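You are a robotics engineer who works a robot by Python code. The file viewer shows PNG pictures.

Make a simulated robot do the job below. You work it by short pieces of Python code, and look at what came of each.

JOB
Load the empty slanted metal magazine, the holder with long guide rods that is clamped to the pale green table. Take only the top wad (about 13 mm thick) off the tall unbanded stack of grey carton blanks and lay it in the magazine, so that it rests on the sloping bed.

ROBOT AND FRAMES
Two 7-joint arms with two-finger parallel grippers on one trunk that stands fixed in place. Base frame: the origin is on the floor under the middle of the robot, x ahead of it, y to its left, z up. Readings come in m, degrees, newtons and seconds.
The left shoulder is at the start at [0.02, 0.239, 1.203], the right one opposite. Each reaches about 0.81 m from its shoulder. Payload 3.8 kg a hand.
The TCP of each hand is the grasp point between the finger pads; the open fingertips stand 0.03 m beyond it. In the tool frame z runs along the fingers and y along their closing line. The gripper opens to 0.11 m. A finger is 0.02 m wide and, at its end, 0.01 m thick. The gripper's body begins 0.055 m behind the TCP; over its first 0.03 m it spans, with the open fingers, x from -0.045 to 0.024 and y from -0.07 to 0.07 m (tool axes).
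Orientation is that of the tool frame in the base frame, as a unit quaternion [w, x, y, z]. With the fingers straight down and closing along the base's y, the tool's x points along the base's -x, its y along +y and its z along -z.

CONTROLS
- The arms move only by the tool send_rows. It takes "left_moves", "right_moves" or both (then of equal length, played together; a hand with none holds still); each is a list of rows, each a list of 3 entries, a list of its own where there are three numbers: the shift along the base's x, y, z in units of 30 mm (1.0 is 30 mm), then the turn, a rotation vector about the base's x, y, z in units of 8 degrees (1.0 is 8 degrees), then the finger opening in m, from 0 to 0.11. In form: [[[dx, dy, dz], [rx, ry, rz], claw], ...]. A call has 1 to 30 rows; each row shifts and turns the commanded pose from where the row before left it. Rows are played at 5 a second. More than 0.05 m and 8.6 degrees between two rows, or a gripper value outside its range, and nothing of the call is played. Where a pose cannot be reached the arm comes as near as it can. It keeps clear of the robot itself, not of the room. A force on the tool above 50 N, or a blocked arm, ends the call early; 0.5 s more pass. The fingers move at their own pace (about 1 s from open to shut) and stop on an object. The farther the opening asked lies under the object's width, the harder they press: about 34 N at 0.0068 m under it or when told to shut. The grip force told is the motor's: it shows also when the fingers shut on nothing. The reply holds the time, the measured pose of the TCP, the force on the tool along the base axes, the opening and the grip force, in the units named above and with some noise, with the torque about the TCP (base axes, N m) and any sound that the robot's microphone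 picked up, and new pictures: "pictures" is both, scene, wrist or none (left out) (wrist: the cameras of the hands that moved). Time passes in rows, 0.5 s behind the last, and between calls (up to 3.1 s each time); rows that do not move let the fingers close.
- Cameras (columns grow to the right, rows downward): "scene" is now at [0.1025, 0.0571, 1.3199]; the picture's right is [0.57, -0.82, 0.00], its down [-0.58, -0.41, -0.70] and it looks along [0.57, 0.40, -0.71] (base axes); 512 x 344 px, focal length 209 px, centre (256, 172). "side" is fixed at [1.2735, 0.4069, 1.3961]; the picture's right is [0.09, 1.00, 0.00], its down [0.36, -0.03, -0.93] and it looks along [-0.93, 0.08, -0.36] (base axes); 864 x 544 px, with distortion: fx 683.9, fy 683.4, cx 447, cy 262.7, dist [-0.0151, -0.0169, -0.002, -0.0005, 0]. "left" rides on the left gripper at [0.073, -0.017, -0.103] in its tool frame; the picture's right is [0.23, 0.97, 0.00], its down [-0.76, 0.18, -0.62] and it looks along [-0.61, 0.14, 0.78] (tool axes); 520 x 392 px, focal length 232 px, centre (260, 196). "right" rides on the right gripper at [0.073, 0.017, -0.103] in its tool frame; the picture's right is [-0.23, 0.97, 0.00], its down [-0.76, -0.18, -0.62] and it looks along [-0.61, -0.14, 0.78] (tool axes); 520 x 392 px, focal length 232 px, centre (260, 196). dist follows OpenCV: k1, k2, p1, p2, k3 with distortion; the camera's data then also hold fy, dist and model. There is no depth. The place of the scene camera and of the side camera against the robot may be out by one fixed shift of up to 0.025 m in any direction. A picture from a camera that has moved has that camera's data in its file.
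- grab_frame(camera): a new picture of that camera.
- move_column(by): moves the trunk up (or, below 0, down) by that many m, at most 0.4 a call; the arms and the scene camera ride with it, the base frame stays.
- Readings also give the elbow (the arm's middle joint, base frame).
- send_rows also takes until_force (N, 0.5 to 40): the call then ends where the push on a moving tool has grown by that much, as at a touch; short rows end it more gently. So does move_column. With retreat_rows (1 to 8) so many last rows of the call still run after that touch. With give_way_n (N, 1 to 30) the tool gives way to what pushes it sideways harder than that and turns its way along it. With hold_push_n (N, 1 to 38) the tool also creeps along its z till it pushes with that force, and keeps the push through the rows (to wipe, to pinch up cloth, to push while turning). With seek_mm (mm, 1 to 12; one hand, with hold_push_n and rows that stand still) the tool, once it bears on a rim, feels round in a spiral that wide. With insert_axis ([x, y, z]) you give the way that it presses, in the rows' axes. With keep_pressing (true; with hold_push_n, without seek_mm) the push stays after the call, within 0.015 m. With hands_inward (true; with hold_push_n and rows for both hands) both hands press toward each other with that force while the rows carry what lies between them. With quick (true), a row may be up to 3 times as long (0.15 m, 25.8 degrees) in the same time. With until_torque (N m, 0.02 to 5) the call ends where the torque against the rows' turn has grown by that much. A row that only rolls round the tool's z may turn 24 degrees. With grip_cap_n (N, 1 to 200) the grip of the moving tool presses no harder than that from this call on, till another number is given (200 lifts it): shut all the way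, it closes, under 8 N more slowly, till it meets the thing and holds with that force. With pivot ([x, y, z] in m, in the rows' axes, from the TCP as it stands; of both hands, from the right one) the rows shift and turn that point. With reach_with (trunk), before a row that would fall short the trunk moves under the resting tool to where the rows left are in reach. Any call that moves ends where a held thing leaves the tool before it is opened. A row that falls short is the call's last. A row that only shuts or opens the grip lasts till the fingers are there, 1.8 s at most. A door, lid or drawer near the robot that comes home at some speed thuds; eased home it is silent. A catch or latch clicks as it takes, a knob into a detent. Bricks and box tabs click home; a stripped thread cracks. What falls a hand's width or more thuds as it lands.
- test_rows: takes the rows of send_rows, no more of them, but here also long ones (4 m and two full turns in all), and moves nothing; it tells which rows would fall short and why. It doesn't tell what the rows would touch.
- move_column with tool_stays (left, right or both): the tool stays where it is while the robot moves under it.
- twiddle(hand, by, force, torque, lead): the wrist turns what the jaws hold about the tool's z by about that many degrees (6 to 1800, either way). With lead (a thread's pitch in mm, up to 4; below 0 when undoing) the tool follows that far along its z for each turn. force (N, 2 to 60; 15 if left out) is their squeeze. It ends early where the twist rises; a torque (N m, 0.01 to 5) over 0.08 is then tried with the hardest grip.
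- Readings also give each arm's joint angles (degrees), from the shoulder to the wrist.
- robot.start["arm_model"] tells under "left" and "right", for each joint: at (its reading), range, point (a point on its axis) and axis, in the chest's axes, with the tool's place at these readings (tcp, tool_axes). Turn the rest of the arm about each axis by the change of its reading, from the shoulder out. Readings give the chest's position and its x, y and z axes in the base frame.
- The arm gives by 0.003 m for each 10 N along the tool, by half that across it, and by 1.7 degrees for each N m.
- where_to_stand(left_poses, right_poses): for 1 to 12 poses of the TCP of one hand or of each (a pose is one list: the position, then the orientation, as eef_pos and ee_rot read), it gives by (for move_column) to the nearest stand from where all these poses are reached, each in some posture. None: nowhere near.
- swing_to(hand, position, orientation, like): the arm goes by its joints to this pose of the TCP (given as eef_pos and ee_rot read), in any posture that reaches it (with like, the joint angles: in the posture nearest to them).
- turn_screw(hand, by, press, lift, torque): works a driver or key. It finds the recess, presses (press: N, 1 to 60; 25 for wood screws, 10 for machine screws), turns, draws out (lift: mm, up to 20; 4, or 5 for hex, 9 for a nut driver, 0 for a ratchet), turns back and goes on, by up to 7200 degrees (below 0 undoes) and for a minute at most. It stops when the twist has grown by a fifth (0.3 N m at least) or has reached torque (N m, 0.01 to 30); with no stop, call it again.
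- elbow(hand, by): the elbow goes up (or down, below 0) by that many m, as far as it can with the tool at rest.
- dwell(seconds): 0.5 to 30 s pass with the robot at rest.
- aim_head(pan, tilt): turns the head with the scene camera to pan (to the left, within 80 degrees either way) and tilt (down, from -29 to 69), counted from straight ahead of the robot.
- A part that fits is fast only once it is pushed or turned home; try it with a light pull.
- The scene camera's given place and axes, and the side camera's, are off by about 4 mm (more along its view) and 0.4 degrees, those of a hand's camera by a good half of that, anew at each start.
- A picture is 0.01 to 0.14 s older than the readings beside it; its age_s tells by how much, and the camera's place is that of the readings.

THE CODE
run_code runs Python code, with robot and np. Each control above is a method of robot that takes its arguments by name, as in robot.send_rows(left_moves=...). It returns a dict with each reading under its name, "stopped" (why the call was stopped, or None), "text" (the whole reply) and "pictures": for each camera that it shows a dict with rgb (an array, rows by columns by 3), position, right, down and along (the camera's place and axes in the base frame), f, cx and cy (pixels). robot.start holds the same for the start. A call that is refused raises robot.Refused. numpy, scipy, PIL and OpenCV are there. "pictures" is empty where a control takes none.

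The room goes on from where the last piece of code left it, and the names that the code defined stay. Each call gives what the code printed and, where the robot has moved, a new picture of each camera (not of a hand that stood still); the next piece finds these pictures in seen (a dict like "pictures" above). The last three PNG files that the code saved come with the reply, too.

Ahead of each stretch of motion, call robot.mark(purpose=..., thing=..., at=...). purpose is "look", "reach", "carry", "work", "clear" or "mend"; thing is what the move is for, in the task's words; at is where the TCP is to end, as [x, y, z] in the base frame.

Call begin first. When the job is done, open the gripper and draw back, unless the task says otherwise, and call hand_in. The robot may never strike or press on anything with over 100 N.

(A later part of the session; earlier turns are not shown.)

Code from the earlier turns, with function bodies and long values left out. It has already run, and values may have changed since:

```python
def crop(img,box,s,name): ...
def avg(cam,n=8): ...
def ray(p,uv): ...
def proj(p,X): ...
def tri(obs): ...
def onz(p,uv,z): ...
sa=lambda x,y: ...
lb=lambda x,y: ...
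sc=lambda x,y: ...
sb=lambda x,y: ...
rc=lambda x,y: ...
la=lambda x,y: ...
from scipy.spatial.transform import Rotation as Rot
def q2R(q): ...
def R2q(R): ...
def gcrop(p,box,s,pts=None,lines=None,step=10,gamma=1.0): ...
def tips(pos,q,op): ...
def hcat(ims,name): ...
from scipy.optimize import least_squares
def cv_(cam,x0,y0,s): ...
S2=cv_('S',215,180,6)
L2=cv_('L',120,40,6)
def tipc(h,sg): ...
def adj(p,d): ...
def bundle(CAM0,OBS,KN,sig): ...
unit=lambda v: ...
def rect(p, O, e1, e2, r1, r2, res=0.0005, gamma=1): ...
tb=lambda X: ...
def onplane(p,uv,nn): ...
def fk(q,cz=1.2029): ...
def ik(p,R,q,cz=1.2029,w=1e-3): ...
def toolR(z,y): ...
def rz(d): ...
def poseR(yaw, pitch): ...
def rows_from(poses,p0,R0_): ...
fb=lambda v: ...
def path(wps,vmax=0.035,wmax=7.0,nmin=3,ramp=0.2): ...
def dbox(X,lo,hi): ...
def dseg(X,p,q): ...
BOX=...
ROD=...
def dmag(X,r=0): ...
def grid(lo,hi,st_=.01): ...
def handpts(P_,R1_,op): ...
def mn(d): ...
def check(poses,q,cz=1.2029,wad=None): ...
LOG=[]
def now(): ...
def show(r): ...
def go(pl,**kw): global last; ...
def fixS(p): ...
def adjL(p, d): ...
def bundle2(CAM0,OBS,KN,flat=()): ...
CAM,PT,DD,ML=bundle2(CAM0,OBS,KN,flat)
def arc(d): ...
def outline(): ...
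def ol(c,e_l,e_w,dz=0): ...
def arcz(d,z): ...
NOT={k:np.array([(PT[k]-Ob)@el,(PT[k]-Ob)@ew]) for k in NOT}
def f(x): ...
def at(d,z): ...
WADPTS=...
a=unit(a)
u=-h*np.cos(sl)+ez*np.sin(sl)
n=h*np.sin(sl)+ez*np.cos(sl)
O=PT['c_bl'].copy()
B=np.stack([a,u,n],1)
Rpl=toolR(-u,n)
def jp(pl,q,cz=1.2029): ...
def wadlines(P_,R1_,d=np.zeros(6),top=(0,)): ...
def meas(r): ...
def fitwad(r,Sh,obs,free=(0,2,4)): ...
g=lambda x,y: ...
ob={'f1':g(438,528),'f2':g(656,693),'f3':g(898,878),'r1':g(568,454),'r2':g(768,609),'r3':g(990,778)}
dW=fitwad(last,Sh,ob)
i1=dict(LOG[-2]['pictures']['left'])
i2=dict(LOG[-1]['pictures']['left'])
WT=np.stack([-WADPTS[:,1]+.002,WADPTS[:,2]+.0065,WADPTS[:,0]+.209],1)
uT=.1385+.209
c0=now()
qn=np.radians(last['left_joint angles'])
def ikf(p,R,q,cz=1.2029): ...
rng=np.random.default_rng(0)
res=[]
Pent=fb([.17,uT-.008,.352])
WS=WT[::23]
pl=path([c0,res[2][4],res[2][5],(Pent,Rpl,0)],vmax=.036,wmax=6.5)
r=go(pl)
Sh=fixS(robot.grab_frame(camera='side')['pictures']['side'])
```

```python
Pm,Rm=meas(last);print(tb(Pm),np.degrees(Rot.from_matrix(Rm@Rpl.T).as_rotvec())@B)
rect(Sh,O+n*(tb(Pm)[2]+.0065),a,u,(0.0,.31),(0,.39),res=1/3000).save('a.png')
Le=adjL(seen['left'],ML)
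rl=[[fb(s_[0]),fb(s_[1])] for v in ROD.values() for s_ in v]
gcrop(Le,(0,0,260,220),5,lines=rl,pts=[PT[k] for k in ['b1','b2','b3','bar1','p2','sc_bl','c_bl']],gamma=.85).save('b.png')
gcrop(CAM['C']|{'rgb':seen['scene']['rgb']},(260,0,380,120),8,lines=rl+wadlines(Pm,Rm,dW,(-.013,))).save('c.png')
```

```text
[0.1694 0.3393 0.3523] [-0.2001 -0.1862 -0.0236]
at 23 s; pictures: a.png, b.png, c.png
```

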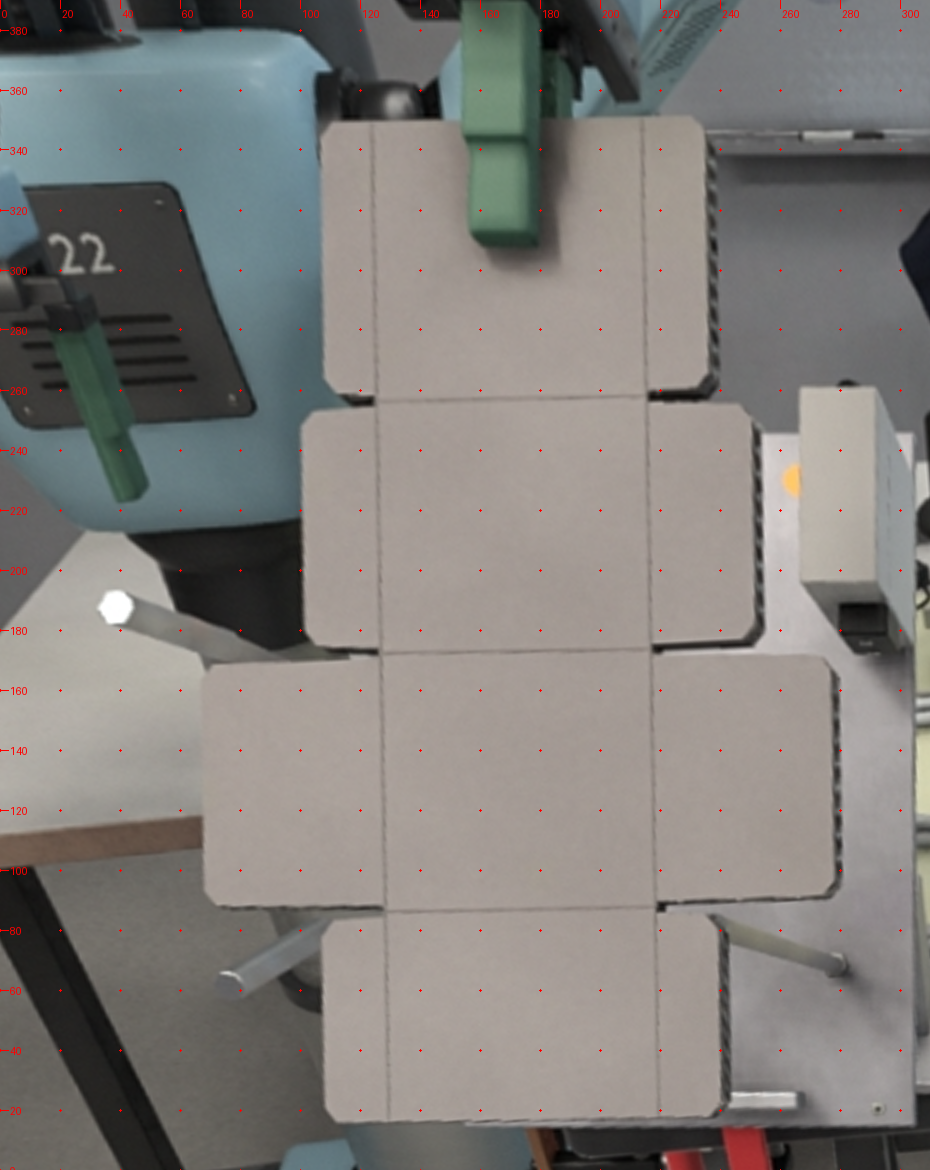

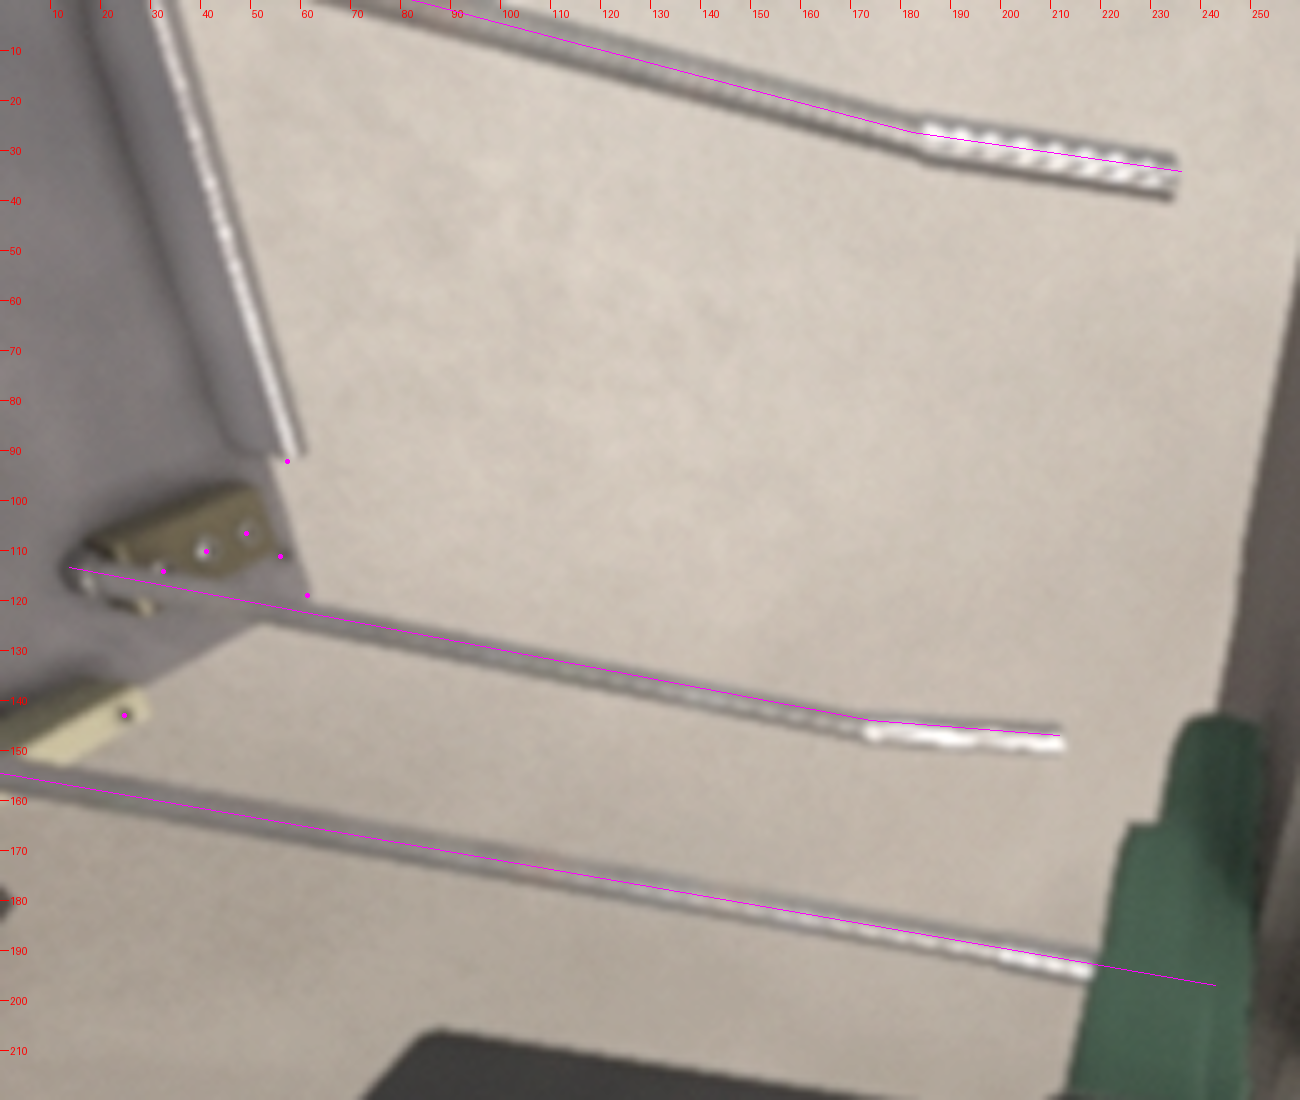

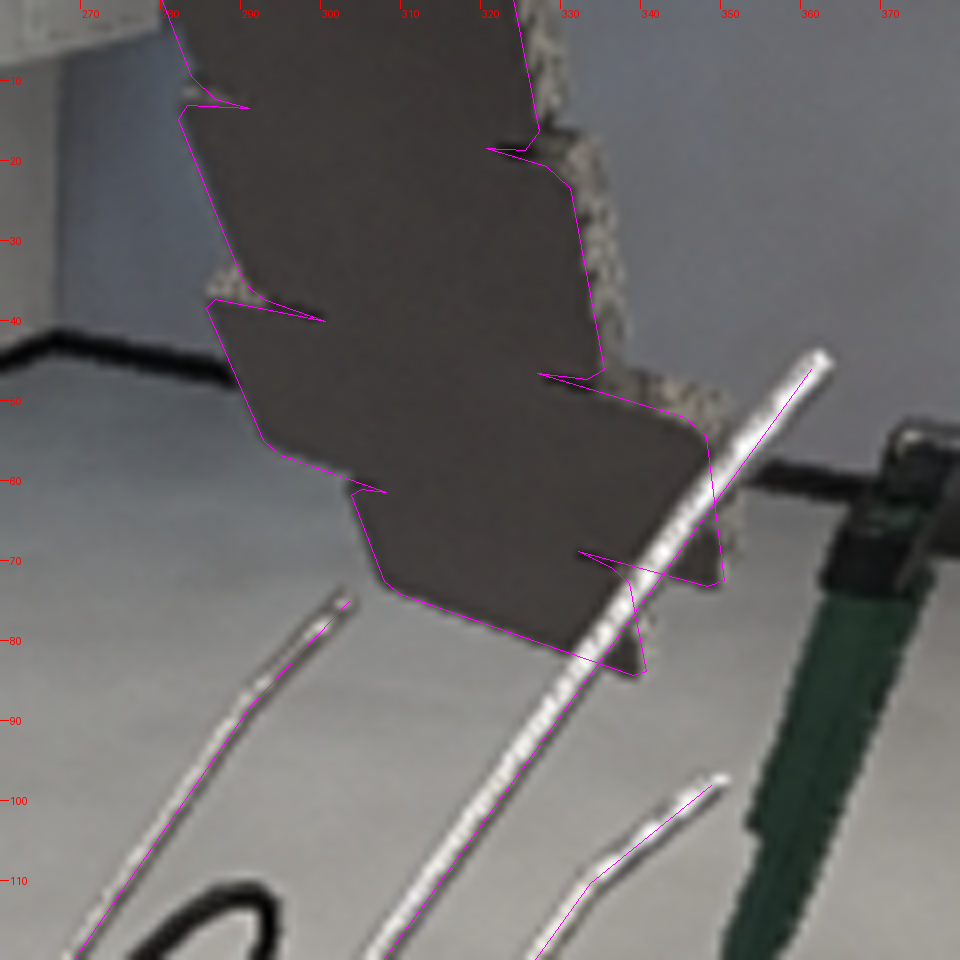

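```python
# wad outline as seen (bed axes, mm), moved into the tool frame
OLb=np.array([(107,343),(113,349.5),(229,351.5),(235,345),(236,266),(230,259.5),(215.5,258),(246,255.5),(251,249),(252,183),(246,177),(217,174),(271,171.7),(277,165.5),(278,97),(272,90.5),(218.5,88),(233,85),(239.5,79),(241,24),(235,18),(113,16),(108,22),(107,78),(113,84),(128,86.3),(74,88),(68,94),(67.3,163),(73,169),(126.5,172.5),(107,175),(101,181),(100.3,247),(106,253.3),(125,256.3),(113,258),(107.7,264),(107,343)])/1000
OLT=(np.array([fb([x,y,tb(Pm)[2]+.0065]) for x,y in OLb])-Pm)@Rm
ed=np.vstack([np.linspace(OLT[i],OLT[i+1],max(2,int(np.linalg.norm(OLT[i+1]-OLT[i])/.002))) for i in range(len(OLT)-1)])
WT=np.vstack([ed-[0,d_,0] for d_ in (0,.0065,.013)])
ROD['A']=[([.0388,.1885,0],[.0377,.188,.357])];ROD['B']=[([.0425,.0898,0],[.043,.089,.235]),([.043,.089,.235],[.0391,.065,.294])];ROD['C']=[([.2066,.0891,0],[.207,.09,.246]),([.207,.09,.246],[.2129,.0701,.311])]
BOX['box']=([.2125,.265,0],[.249,.362,.118])
def Rbed(tilt=0,yaw=-.85): return Rot.from_rotvec(a*np.radians(tilt)).as_matrix()@Rot.from_rotvec(n*np.radians(yaw)).as_matrix()@Rpl
print(Rbed(3)[:,2]@n)
uT=.3482;aT=.1275
c0=now()
wp=[c0,(fb([.135,.341,.342]),Rbed(),0),(fb([aT,.3445,.31]),Rbed(),0),(fb([aT,.3475,.265]),Rbed(),0),(fb([aT,uT,.235]),Rbed(),0)]
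pl=path(wp,vmax=.017)
def wadcl(P_,R1_):
    d=dmag(P_+WT@R1_.T);return {k:round(v*1000,1) for k,v in d.items() if v<.015}
for p in pl: print(np.round(tb(p[0])*1000,1),wadcl(*p[:2]))
rest=[(fb([aT,uT,.12]),Rbed(),0),(fb([aT,uT,.05]),Rbed(2),0),(fb([aT,uT,.026]),Rbed(3.3),0),(fb([aT,uT+.025,.031]),Rbed(3.3),.02),(fb([aT,uT+.05,.033]),Rbed(3.3),.02),(fb([aT+.02,uT+.075,.08]),Rbed(3.3),.05)]
for p in rest[:3]: print(np.round(tb(p[0])*1000,1),wadcl(*p[:2]))
check(rest,np.radians(last['left_joint angles']))
print(robot.test_rows(left_moves=rows_from(pl+rest,*c0[:2]))['text'])
```

```text
-0.052330197140691946
[166.2 339.4 352.1] {}
[154.9 339.2 351.3] {}
[139.2 339.8 346.6] {'A': np.float64(12.5)}
[132.3 342.7 332.3] {'A': np.float64(9.1), 'C': np.float64(14.7)}
[128.7 344.  316.1] {'A': np.float64(7.6), 'C': np.float64(12.4)}
[126.4 345.3 299.7] {'A': np.float64(6.2), 'C': np.float64(12.8)}
[126.7 346.5 283.2] {'A': np.float64(5.0), 'C': np.float64(9.0)}
[127.5 347.4 266.6] {'A': np.float64(4.2), 'B': np.float64(11.5), 'C': np.float64(5.0)}
[127.5 348.  250.1] {'A': np.float64(3.7), 'B': np.float64(5.7), 'C': np.float64(2.1)}
[127.5 348.2 238.8] {'A': np.float64(3.5), 'B': np.float64(3.5), 'C': np.float64(2.2)}
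[127.5 348.2 235. ] {'A': np.float64(3.5), 'B': np.float64(3.5), 'C': np.float64(2.3)}
[127.5 348.2 120. ] {'box': np.float64(8.8), 'lamp': np.float64(9.9), 'A': np.float64(3.6), 'B': np.float64(3.2), 'C': np.float64(2.7)}
[127.5 348.2  50. ] {'box': np.float64(8.6), 'bar': np.float64(11.9), 'A': np.float64(3.4), 'B': np.float64(2.9), 'C': np.float64(3.0)}
[127.5 348.2  26. ] {'plate': np.float64(0.0), 'box': np.float64(8.4), 'bar': np.float64(7.4), 'b': np.float64(9.9), 'p': np.float64(8.6), 'q': np.float64(7.9), 'sensor': np.float64(13.8), 'counter': np.float64(12.4), 'under': np.float64(9.0), 'A': np.float64(3.1), 'B': np.float64(2.9), 'C': np.float64(3.2)}
[0.417 0.323 1.164] q [-31 102  49 128  87 -65 -52] e0.000 | fing lamp 0.066 z1.134 | body plate 0.053 z1.164 | arm box 0.093 
[0.363 0.335 1.121] q [-32  89  49 139  82 -73 -53] e0.000 | fing plate 0.035 z1.090 | body plate 0.021 z1.124 | arm plate 0.059 
[0.344 0.339 1.106] q [-32  84  49 142  81 -76 -54] e0.000 | fing plate 0.011 z1.076 | body plate 0.020 z1.111 | arm plate 0.050 
[0.333 0.342 1.129] q [-29  83  53 142  85 -80 -55] e0.000 | fing plate 0.006 z1.093 | body plate 0.046 z1.134 | arm plate 0.075 
[0.32  0.345 1.15 ] q [-27  82  57 142  90 -85 -55] e0.000 | fing plate 0.011 z1.114 | body plate 0.071 z1.155 | arm plate 0.100 
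[0.345 0.36  1.198] q [-24  89  59 132  96 -86 -59] e0.000 | fing plate 0.045 z1.154 | body plate 0.099 z1.203 | arm plate 0.140 
every row is in reach
at 23 s; pictures: scene, side
```

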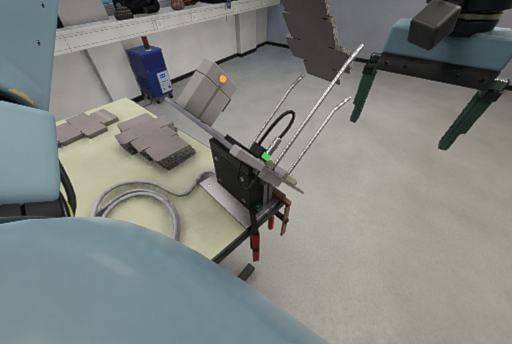

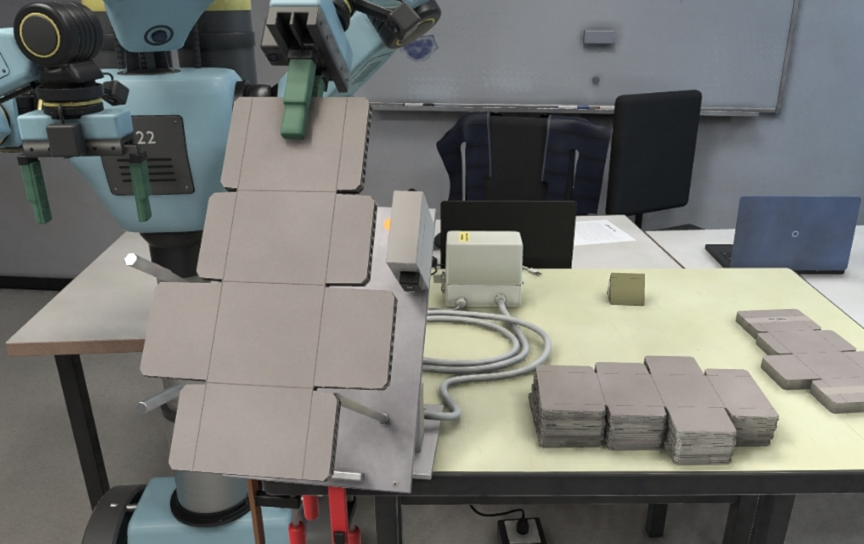

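```python
wp=[c0,(fb([.136,.341,.342]),Rbed(),0),(fb([aT,.344,.31]),Rbed(),0),(fb([aT,.3475,.262]),Rbed(),0)]
pl=path(wp,vmax=.016)
robot.mark(purpose='carry',thing='top wad of carton blanks',at=fb([aT,uT,.027]).tolist())
r=go(pl)
def look(name='a.png',res=1/3000):
    global Sh
    Sh=fixS(robot.grab_frame(camera='side')['pictures']['side'])
    Pm,Rm=meas(last);print('tcp',tb(Pm)*1000,'rot',np.degrees(Rot.from_matrix(Rm@Rpl.T).as_rotvec())@B,wadcl(Pm,Rm))
    print('force',np.array(last['left_wrist_force'])@B,'torque',np.array(last['left_torque'])@B)
    X=Pm+OLT@Rm.T
    gcrop(Sh,(130,100,440,500),3,lines=[X]).save(name)
    return tb(Pm+Rm@[0,.0065,.209])[2]
nf=look()
rect(Sh,O+n*nf,a,u,(0.0,.26),(.05,.22),res=1/5000).save('b.png')
```

```text
stopped None
time_s 25.3
left_eef_pos [0.5262, 0.2976, 1.2499]
left_ee_rot [0.257, 0.74, 0.59, 0.198]
left_wrist_force [-0.9, -0.3, -5.6]
left_torque [0.11, 0.45, 0.02]
left_opening 0.0129
left_finger_force 34.2
left_joint angles [-29.9, 130.7, 42.7, 98.9, 109.9, -54.1, -64.2]
left_elbow [0.1524, 0.4688, 1.3857]
chest position [-0.0011, 0.0003, 1.2029]
["left joints allow a turn about the tool's z of: [110.0, -250.0]"]
err mm [-0.0379 -1.2221 -0.8212] deg [ 0.1196  0.1405 -0.0246]
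tcp [126.2987 346.7125 261.6741] rot [ 0.1636 -0.0713 -0.7972] {'A': np.float64(4.9), 'B': np.float64(8.6), 'C': np.float64(2.9)}
force [-0.488  -3.912  -4.0888] torque [0.4631 0.0097 0.02  ]
at 25 s; pictures: scene, left, side, a.png, b.png
```

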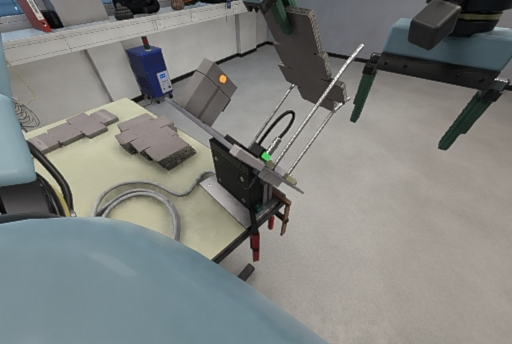

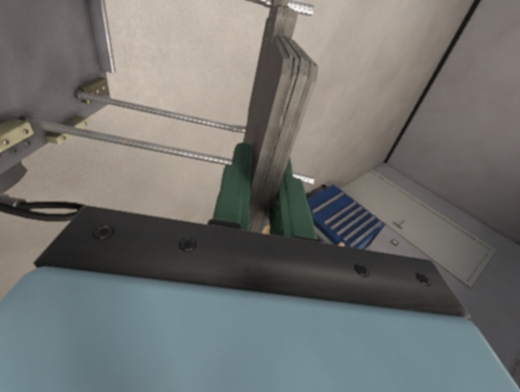

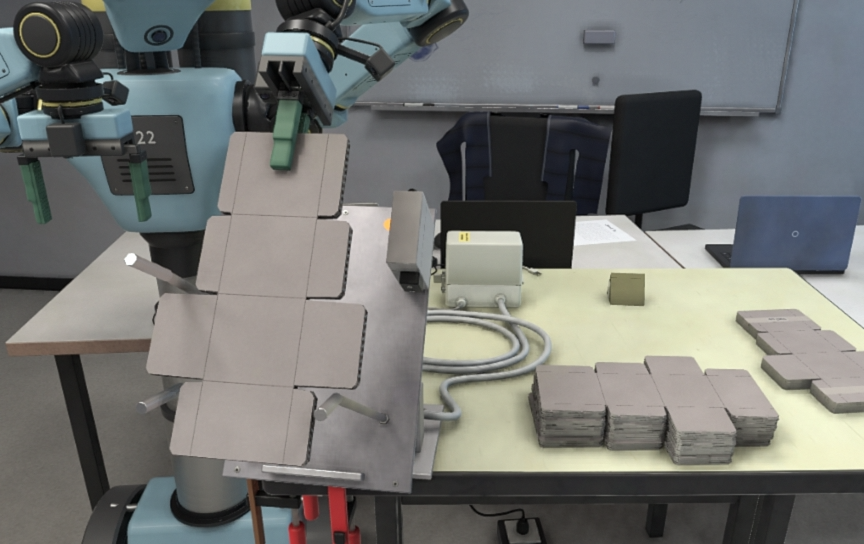

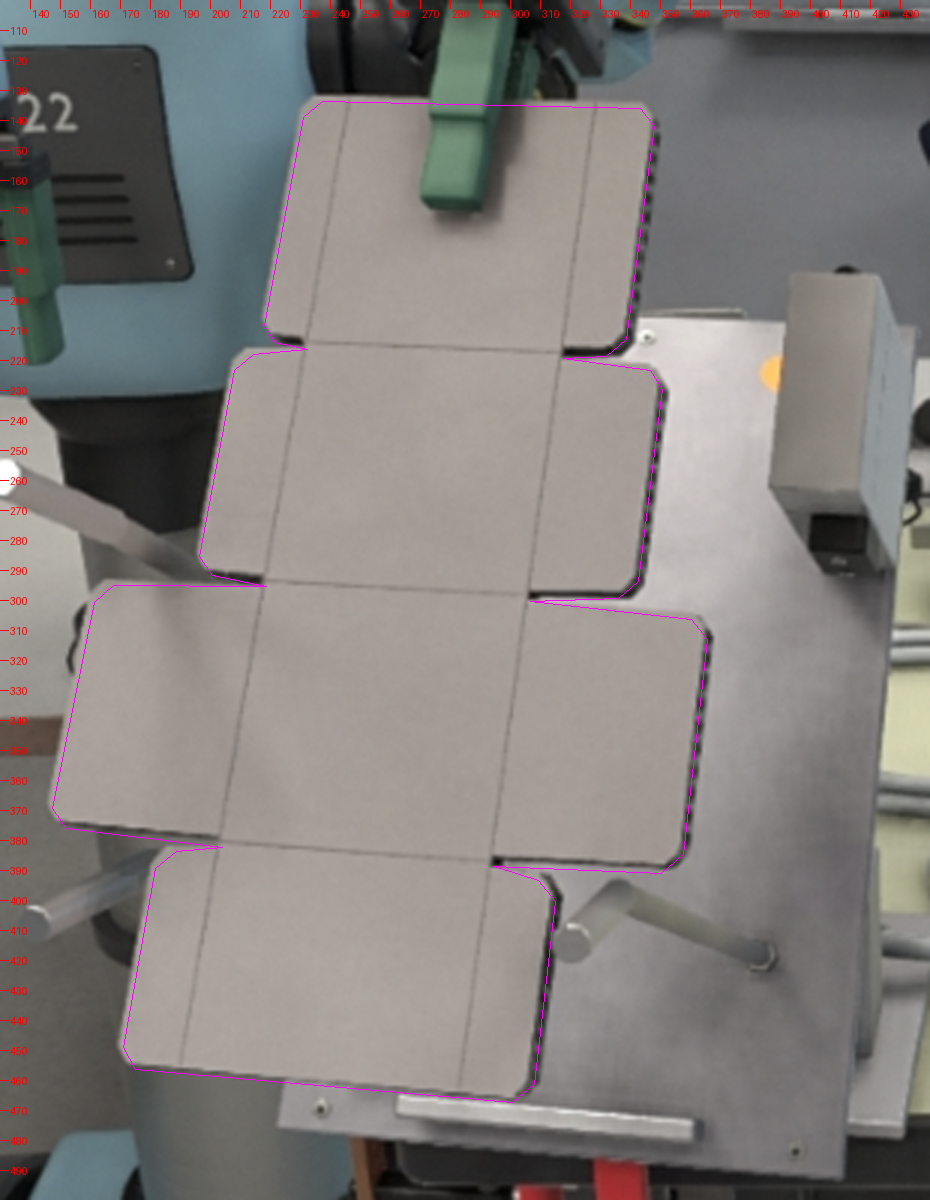

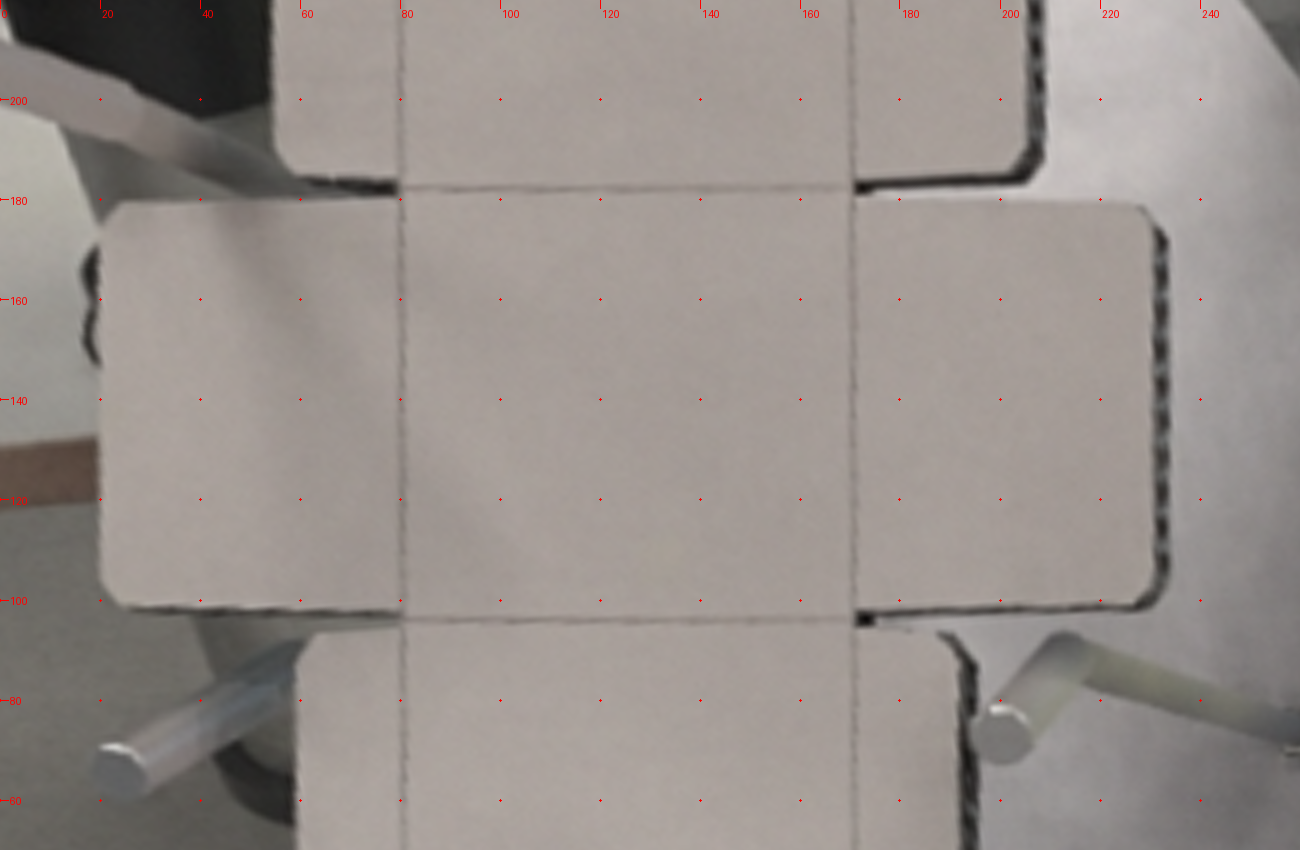

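```python
aT=.1288;uT=.3477
wp=[now(),(fb([aT,uT,.2]),Rbed(0,-.9),0),(fb([aT,uT,.11]),Rbed(1.8,-.9),0),(fb([aT,uT,.052]),Rbed(3.5,-.9),0)]
pl=path(wp,vmax=.018)
robot.mark(purpose='carry',thing='top wad of carton blanks',at=fb([aT,uT,.027]).tolist())
r=go(pl)
nf=look()
rect(Sh,O+n*nf,a,u,(0.0,.26),(0,.22),res=1/4500).save('b.png')
Le=adjL(robot.grab_frame(camera='left')['pictures']['left'],ML)
plate=[fb(v) for v in [(0,0,0),(.25,0,0),(.25,.384,0),(0,.384,0),(0,0,0)]]
gcrop(Le,(100,0,360,260),4,lines=[np.linspace(plate[i],plate[i+1],20) for i in range(4)],gamma=.8).save('c.png')
```

```text
stopped None
time_s 28.6
left_eef_pos [0.3668, 0.3337, 1.1219]
left_ee_rot [0.235, 0.746, 0.597, 0.181]
left_wrist_force [-0.2, 0.0, -4.0]
left_torque [0.07, 0.39, 0.01]
left_opening 0.0129
left_finger_force 34.1
left_joint angles [-6.2, 90.7, 23.3, 137.7, 83.3, -72.8, -52.3]
left_elbow [0.0491, 0.5585, 1.2154]
chest position [-0.0011, 0.0002, 1.2029]
["left joints allow a turn about the tool's z of: [120.0, -220.0]"]
err mm [ 1.9452 -2.302   0.3101] deg [ 0.1381 -0.0172  0.1845]
tcp [126.9746 346.468   54.0807] rot [ 3.5126  0.0945 -0.6788] {'box': np.float64(9.6), 'bar': np.float64(8.0), 'A': np.float64(4.9), 'B': np.float64(1.1), 'C': np.float64(1.7)}
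force [-0.0434 -3.0318 -2.6165] torque [ 0.3959  0.0179 -0.0066]
at 29 s; pictures: scene, left, side, a.png, b.png, c.png
```

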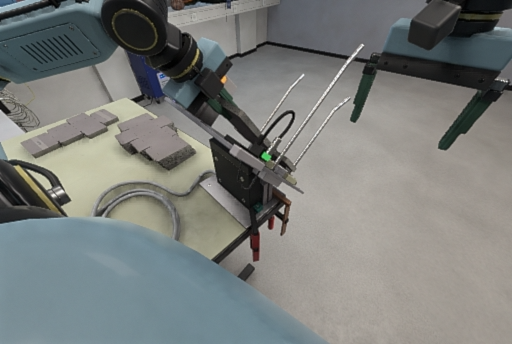

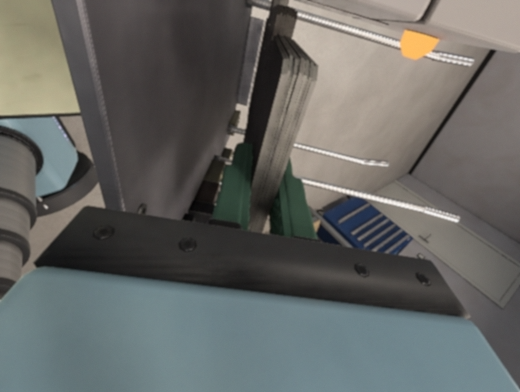

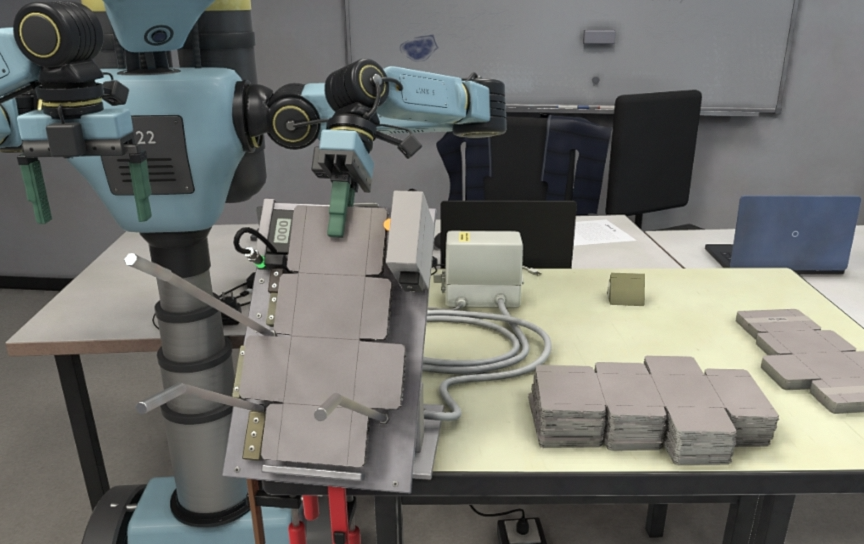

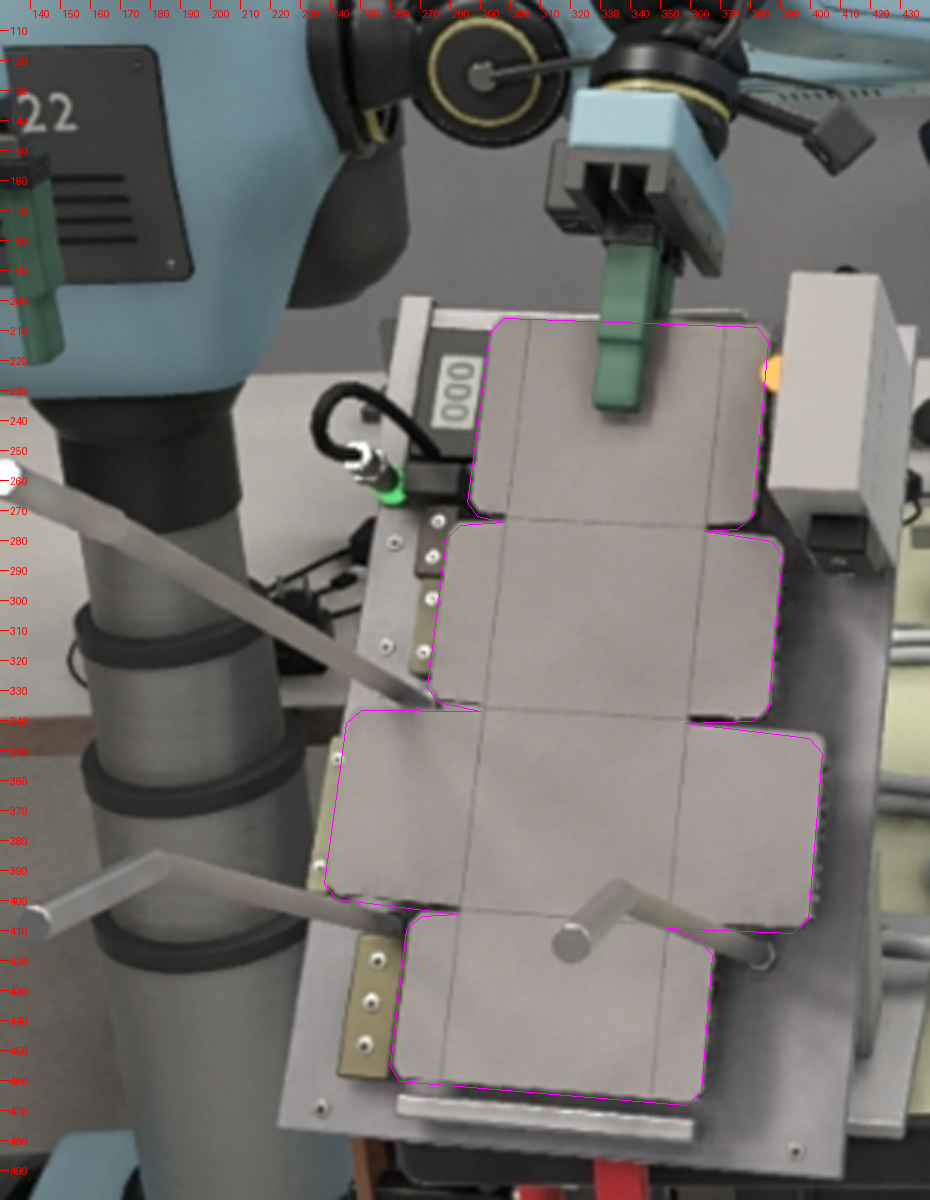

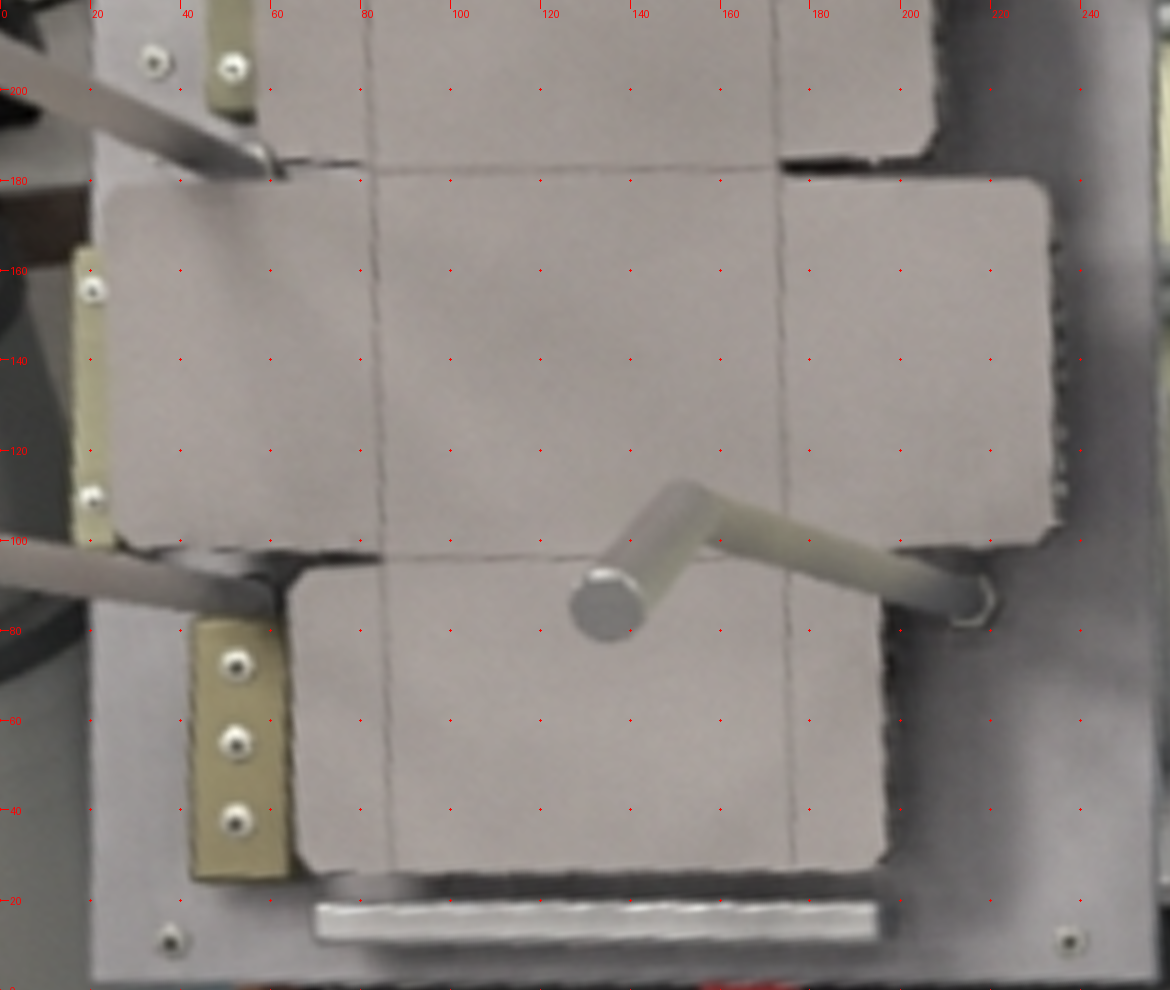

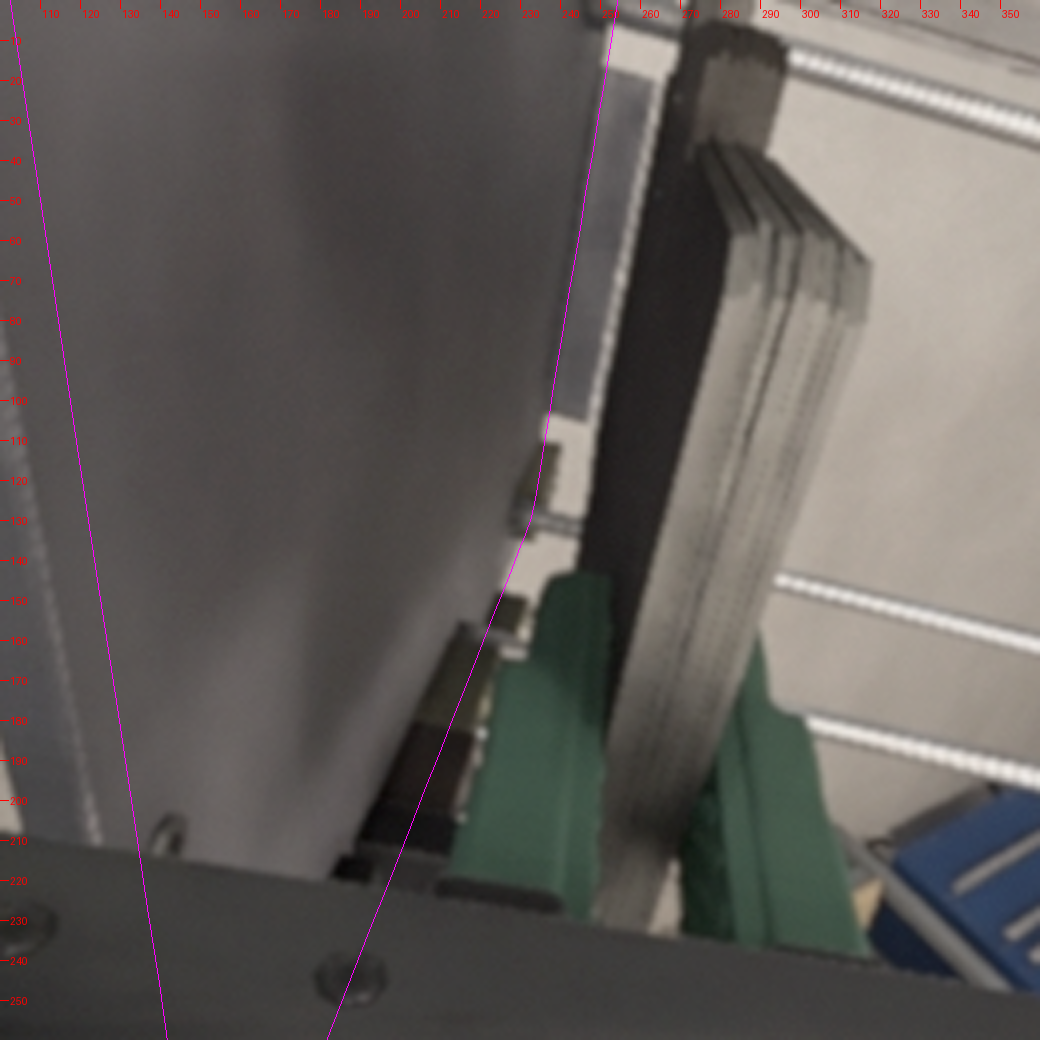

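```python
X,e=tri([(CAM['S'],S2(784,193)[1]),(Le,(142.5,209))]);print(tb(X)*1000,e)
for uv in [(100.5,100),(112,160),(124,208)]:
    o,d=ray(Le,uv)
    # meet with the side camera's plane through the top edge
    d1=ray(CAM['S'],S2(360,137)[1])[1];d2=ray(CAM['S'],S2(1323,174)[1])[1];N=np.cross(d1,d2);t=((CAM['S']['position']-o)@N)/(d@N);print(tb(o+t*d)*1000)
X,e=tri([(CAM['S'],S2(1323,174)[1]),(CAM['L'],L2(1122,1075)[1])]);print(tb(X)*1000,e)
gcrop(Le,(60,100,200,230),7,gamma=.7).save('c.png')
```

```text
[118.9951 374.3749  -1.7677] [0.0007, 0.0007]
[172.6643 385.7926  -3.8172]
[152.7462 385.8346  -3.8949]
[130.4231 385.5369  -3.0895]
[247.8391 385.0516  -2.4855] [0.0004, 0.0004]
at 29 s; pictures: c.png
```

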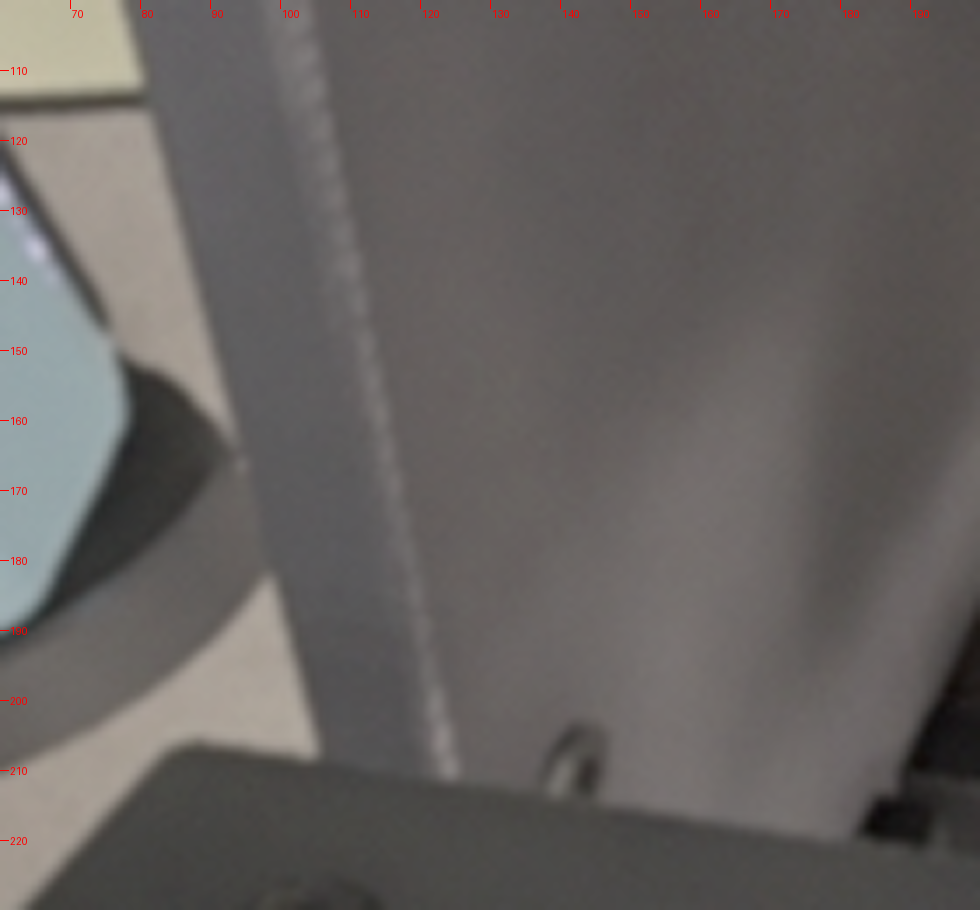

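```python
Pend=fb([aT,uT,.023])
pl=path([now(),(Pend,Rbed(3.3,-.9),0)],vmax=.006)
pl+=[pl[-1]]*2
robot.mark(purpose='carry',thing='top wad of carton blanks',at=Pend.tolist())
r=go(pl)
nf=look()
Le=adjL(robot.grab_frame(camera='left')['pictures']['left'],ML)
gcrop(Le,(140,0,340,240),4,gamma=.6).save('c.png')
```

```text
stopped None
time_s 30.7
left_eef_pos [0.3421, 0.3394, 1.1044]
left_ee_rot [0.239, 0.743, 0.597, 0.184]
left_wrist_force [0.5, -0.2, -4.0]
left_torque [0.0, -0.03, 0.11]
left_opening 0.0129
left_finger_force 34.0
left_joint angles [-7.3, 77.2, 27.9, 142.4, 78.2, -83.3, -55.1]
left_elbow [0.0356, 0.5567, 1.1424]
chest position [-0.0011, 0.0003, 1.2029]
["left joints allow a turn about the tool's z of: [110.0, -230.0]"]
err mm [-0.4462 -1.5574  0.6643] deg [-0.0376 -0.4134  0.3884]
tcp [127.1829 348.2838  23.3319] rot [ 2.886   0.3041 -0.6269] {'plate': np.float64(0.0), 'box': np.float64(8.2), 'bar': np.float64(7.2), 'b': np.float64(10.5), 'p': np.float64(9.2), 'q': np.float64(8.1), 'sensor': np.float64(13.7), 'counter': np.float64(11.5), 'under': np.float64(8.2), 'A': np.float64(3.5), 'B': np.float64(2.7), 'C': np.float64(3.5)}
force [-0.0868 -3.4792 -2.0438] torque [-0.0293  0.0827  0.0728]
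at 31 s; pictures: scene, left, side, a.png, c.png
```

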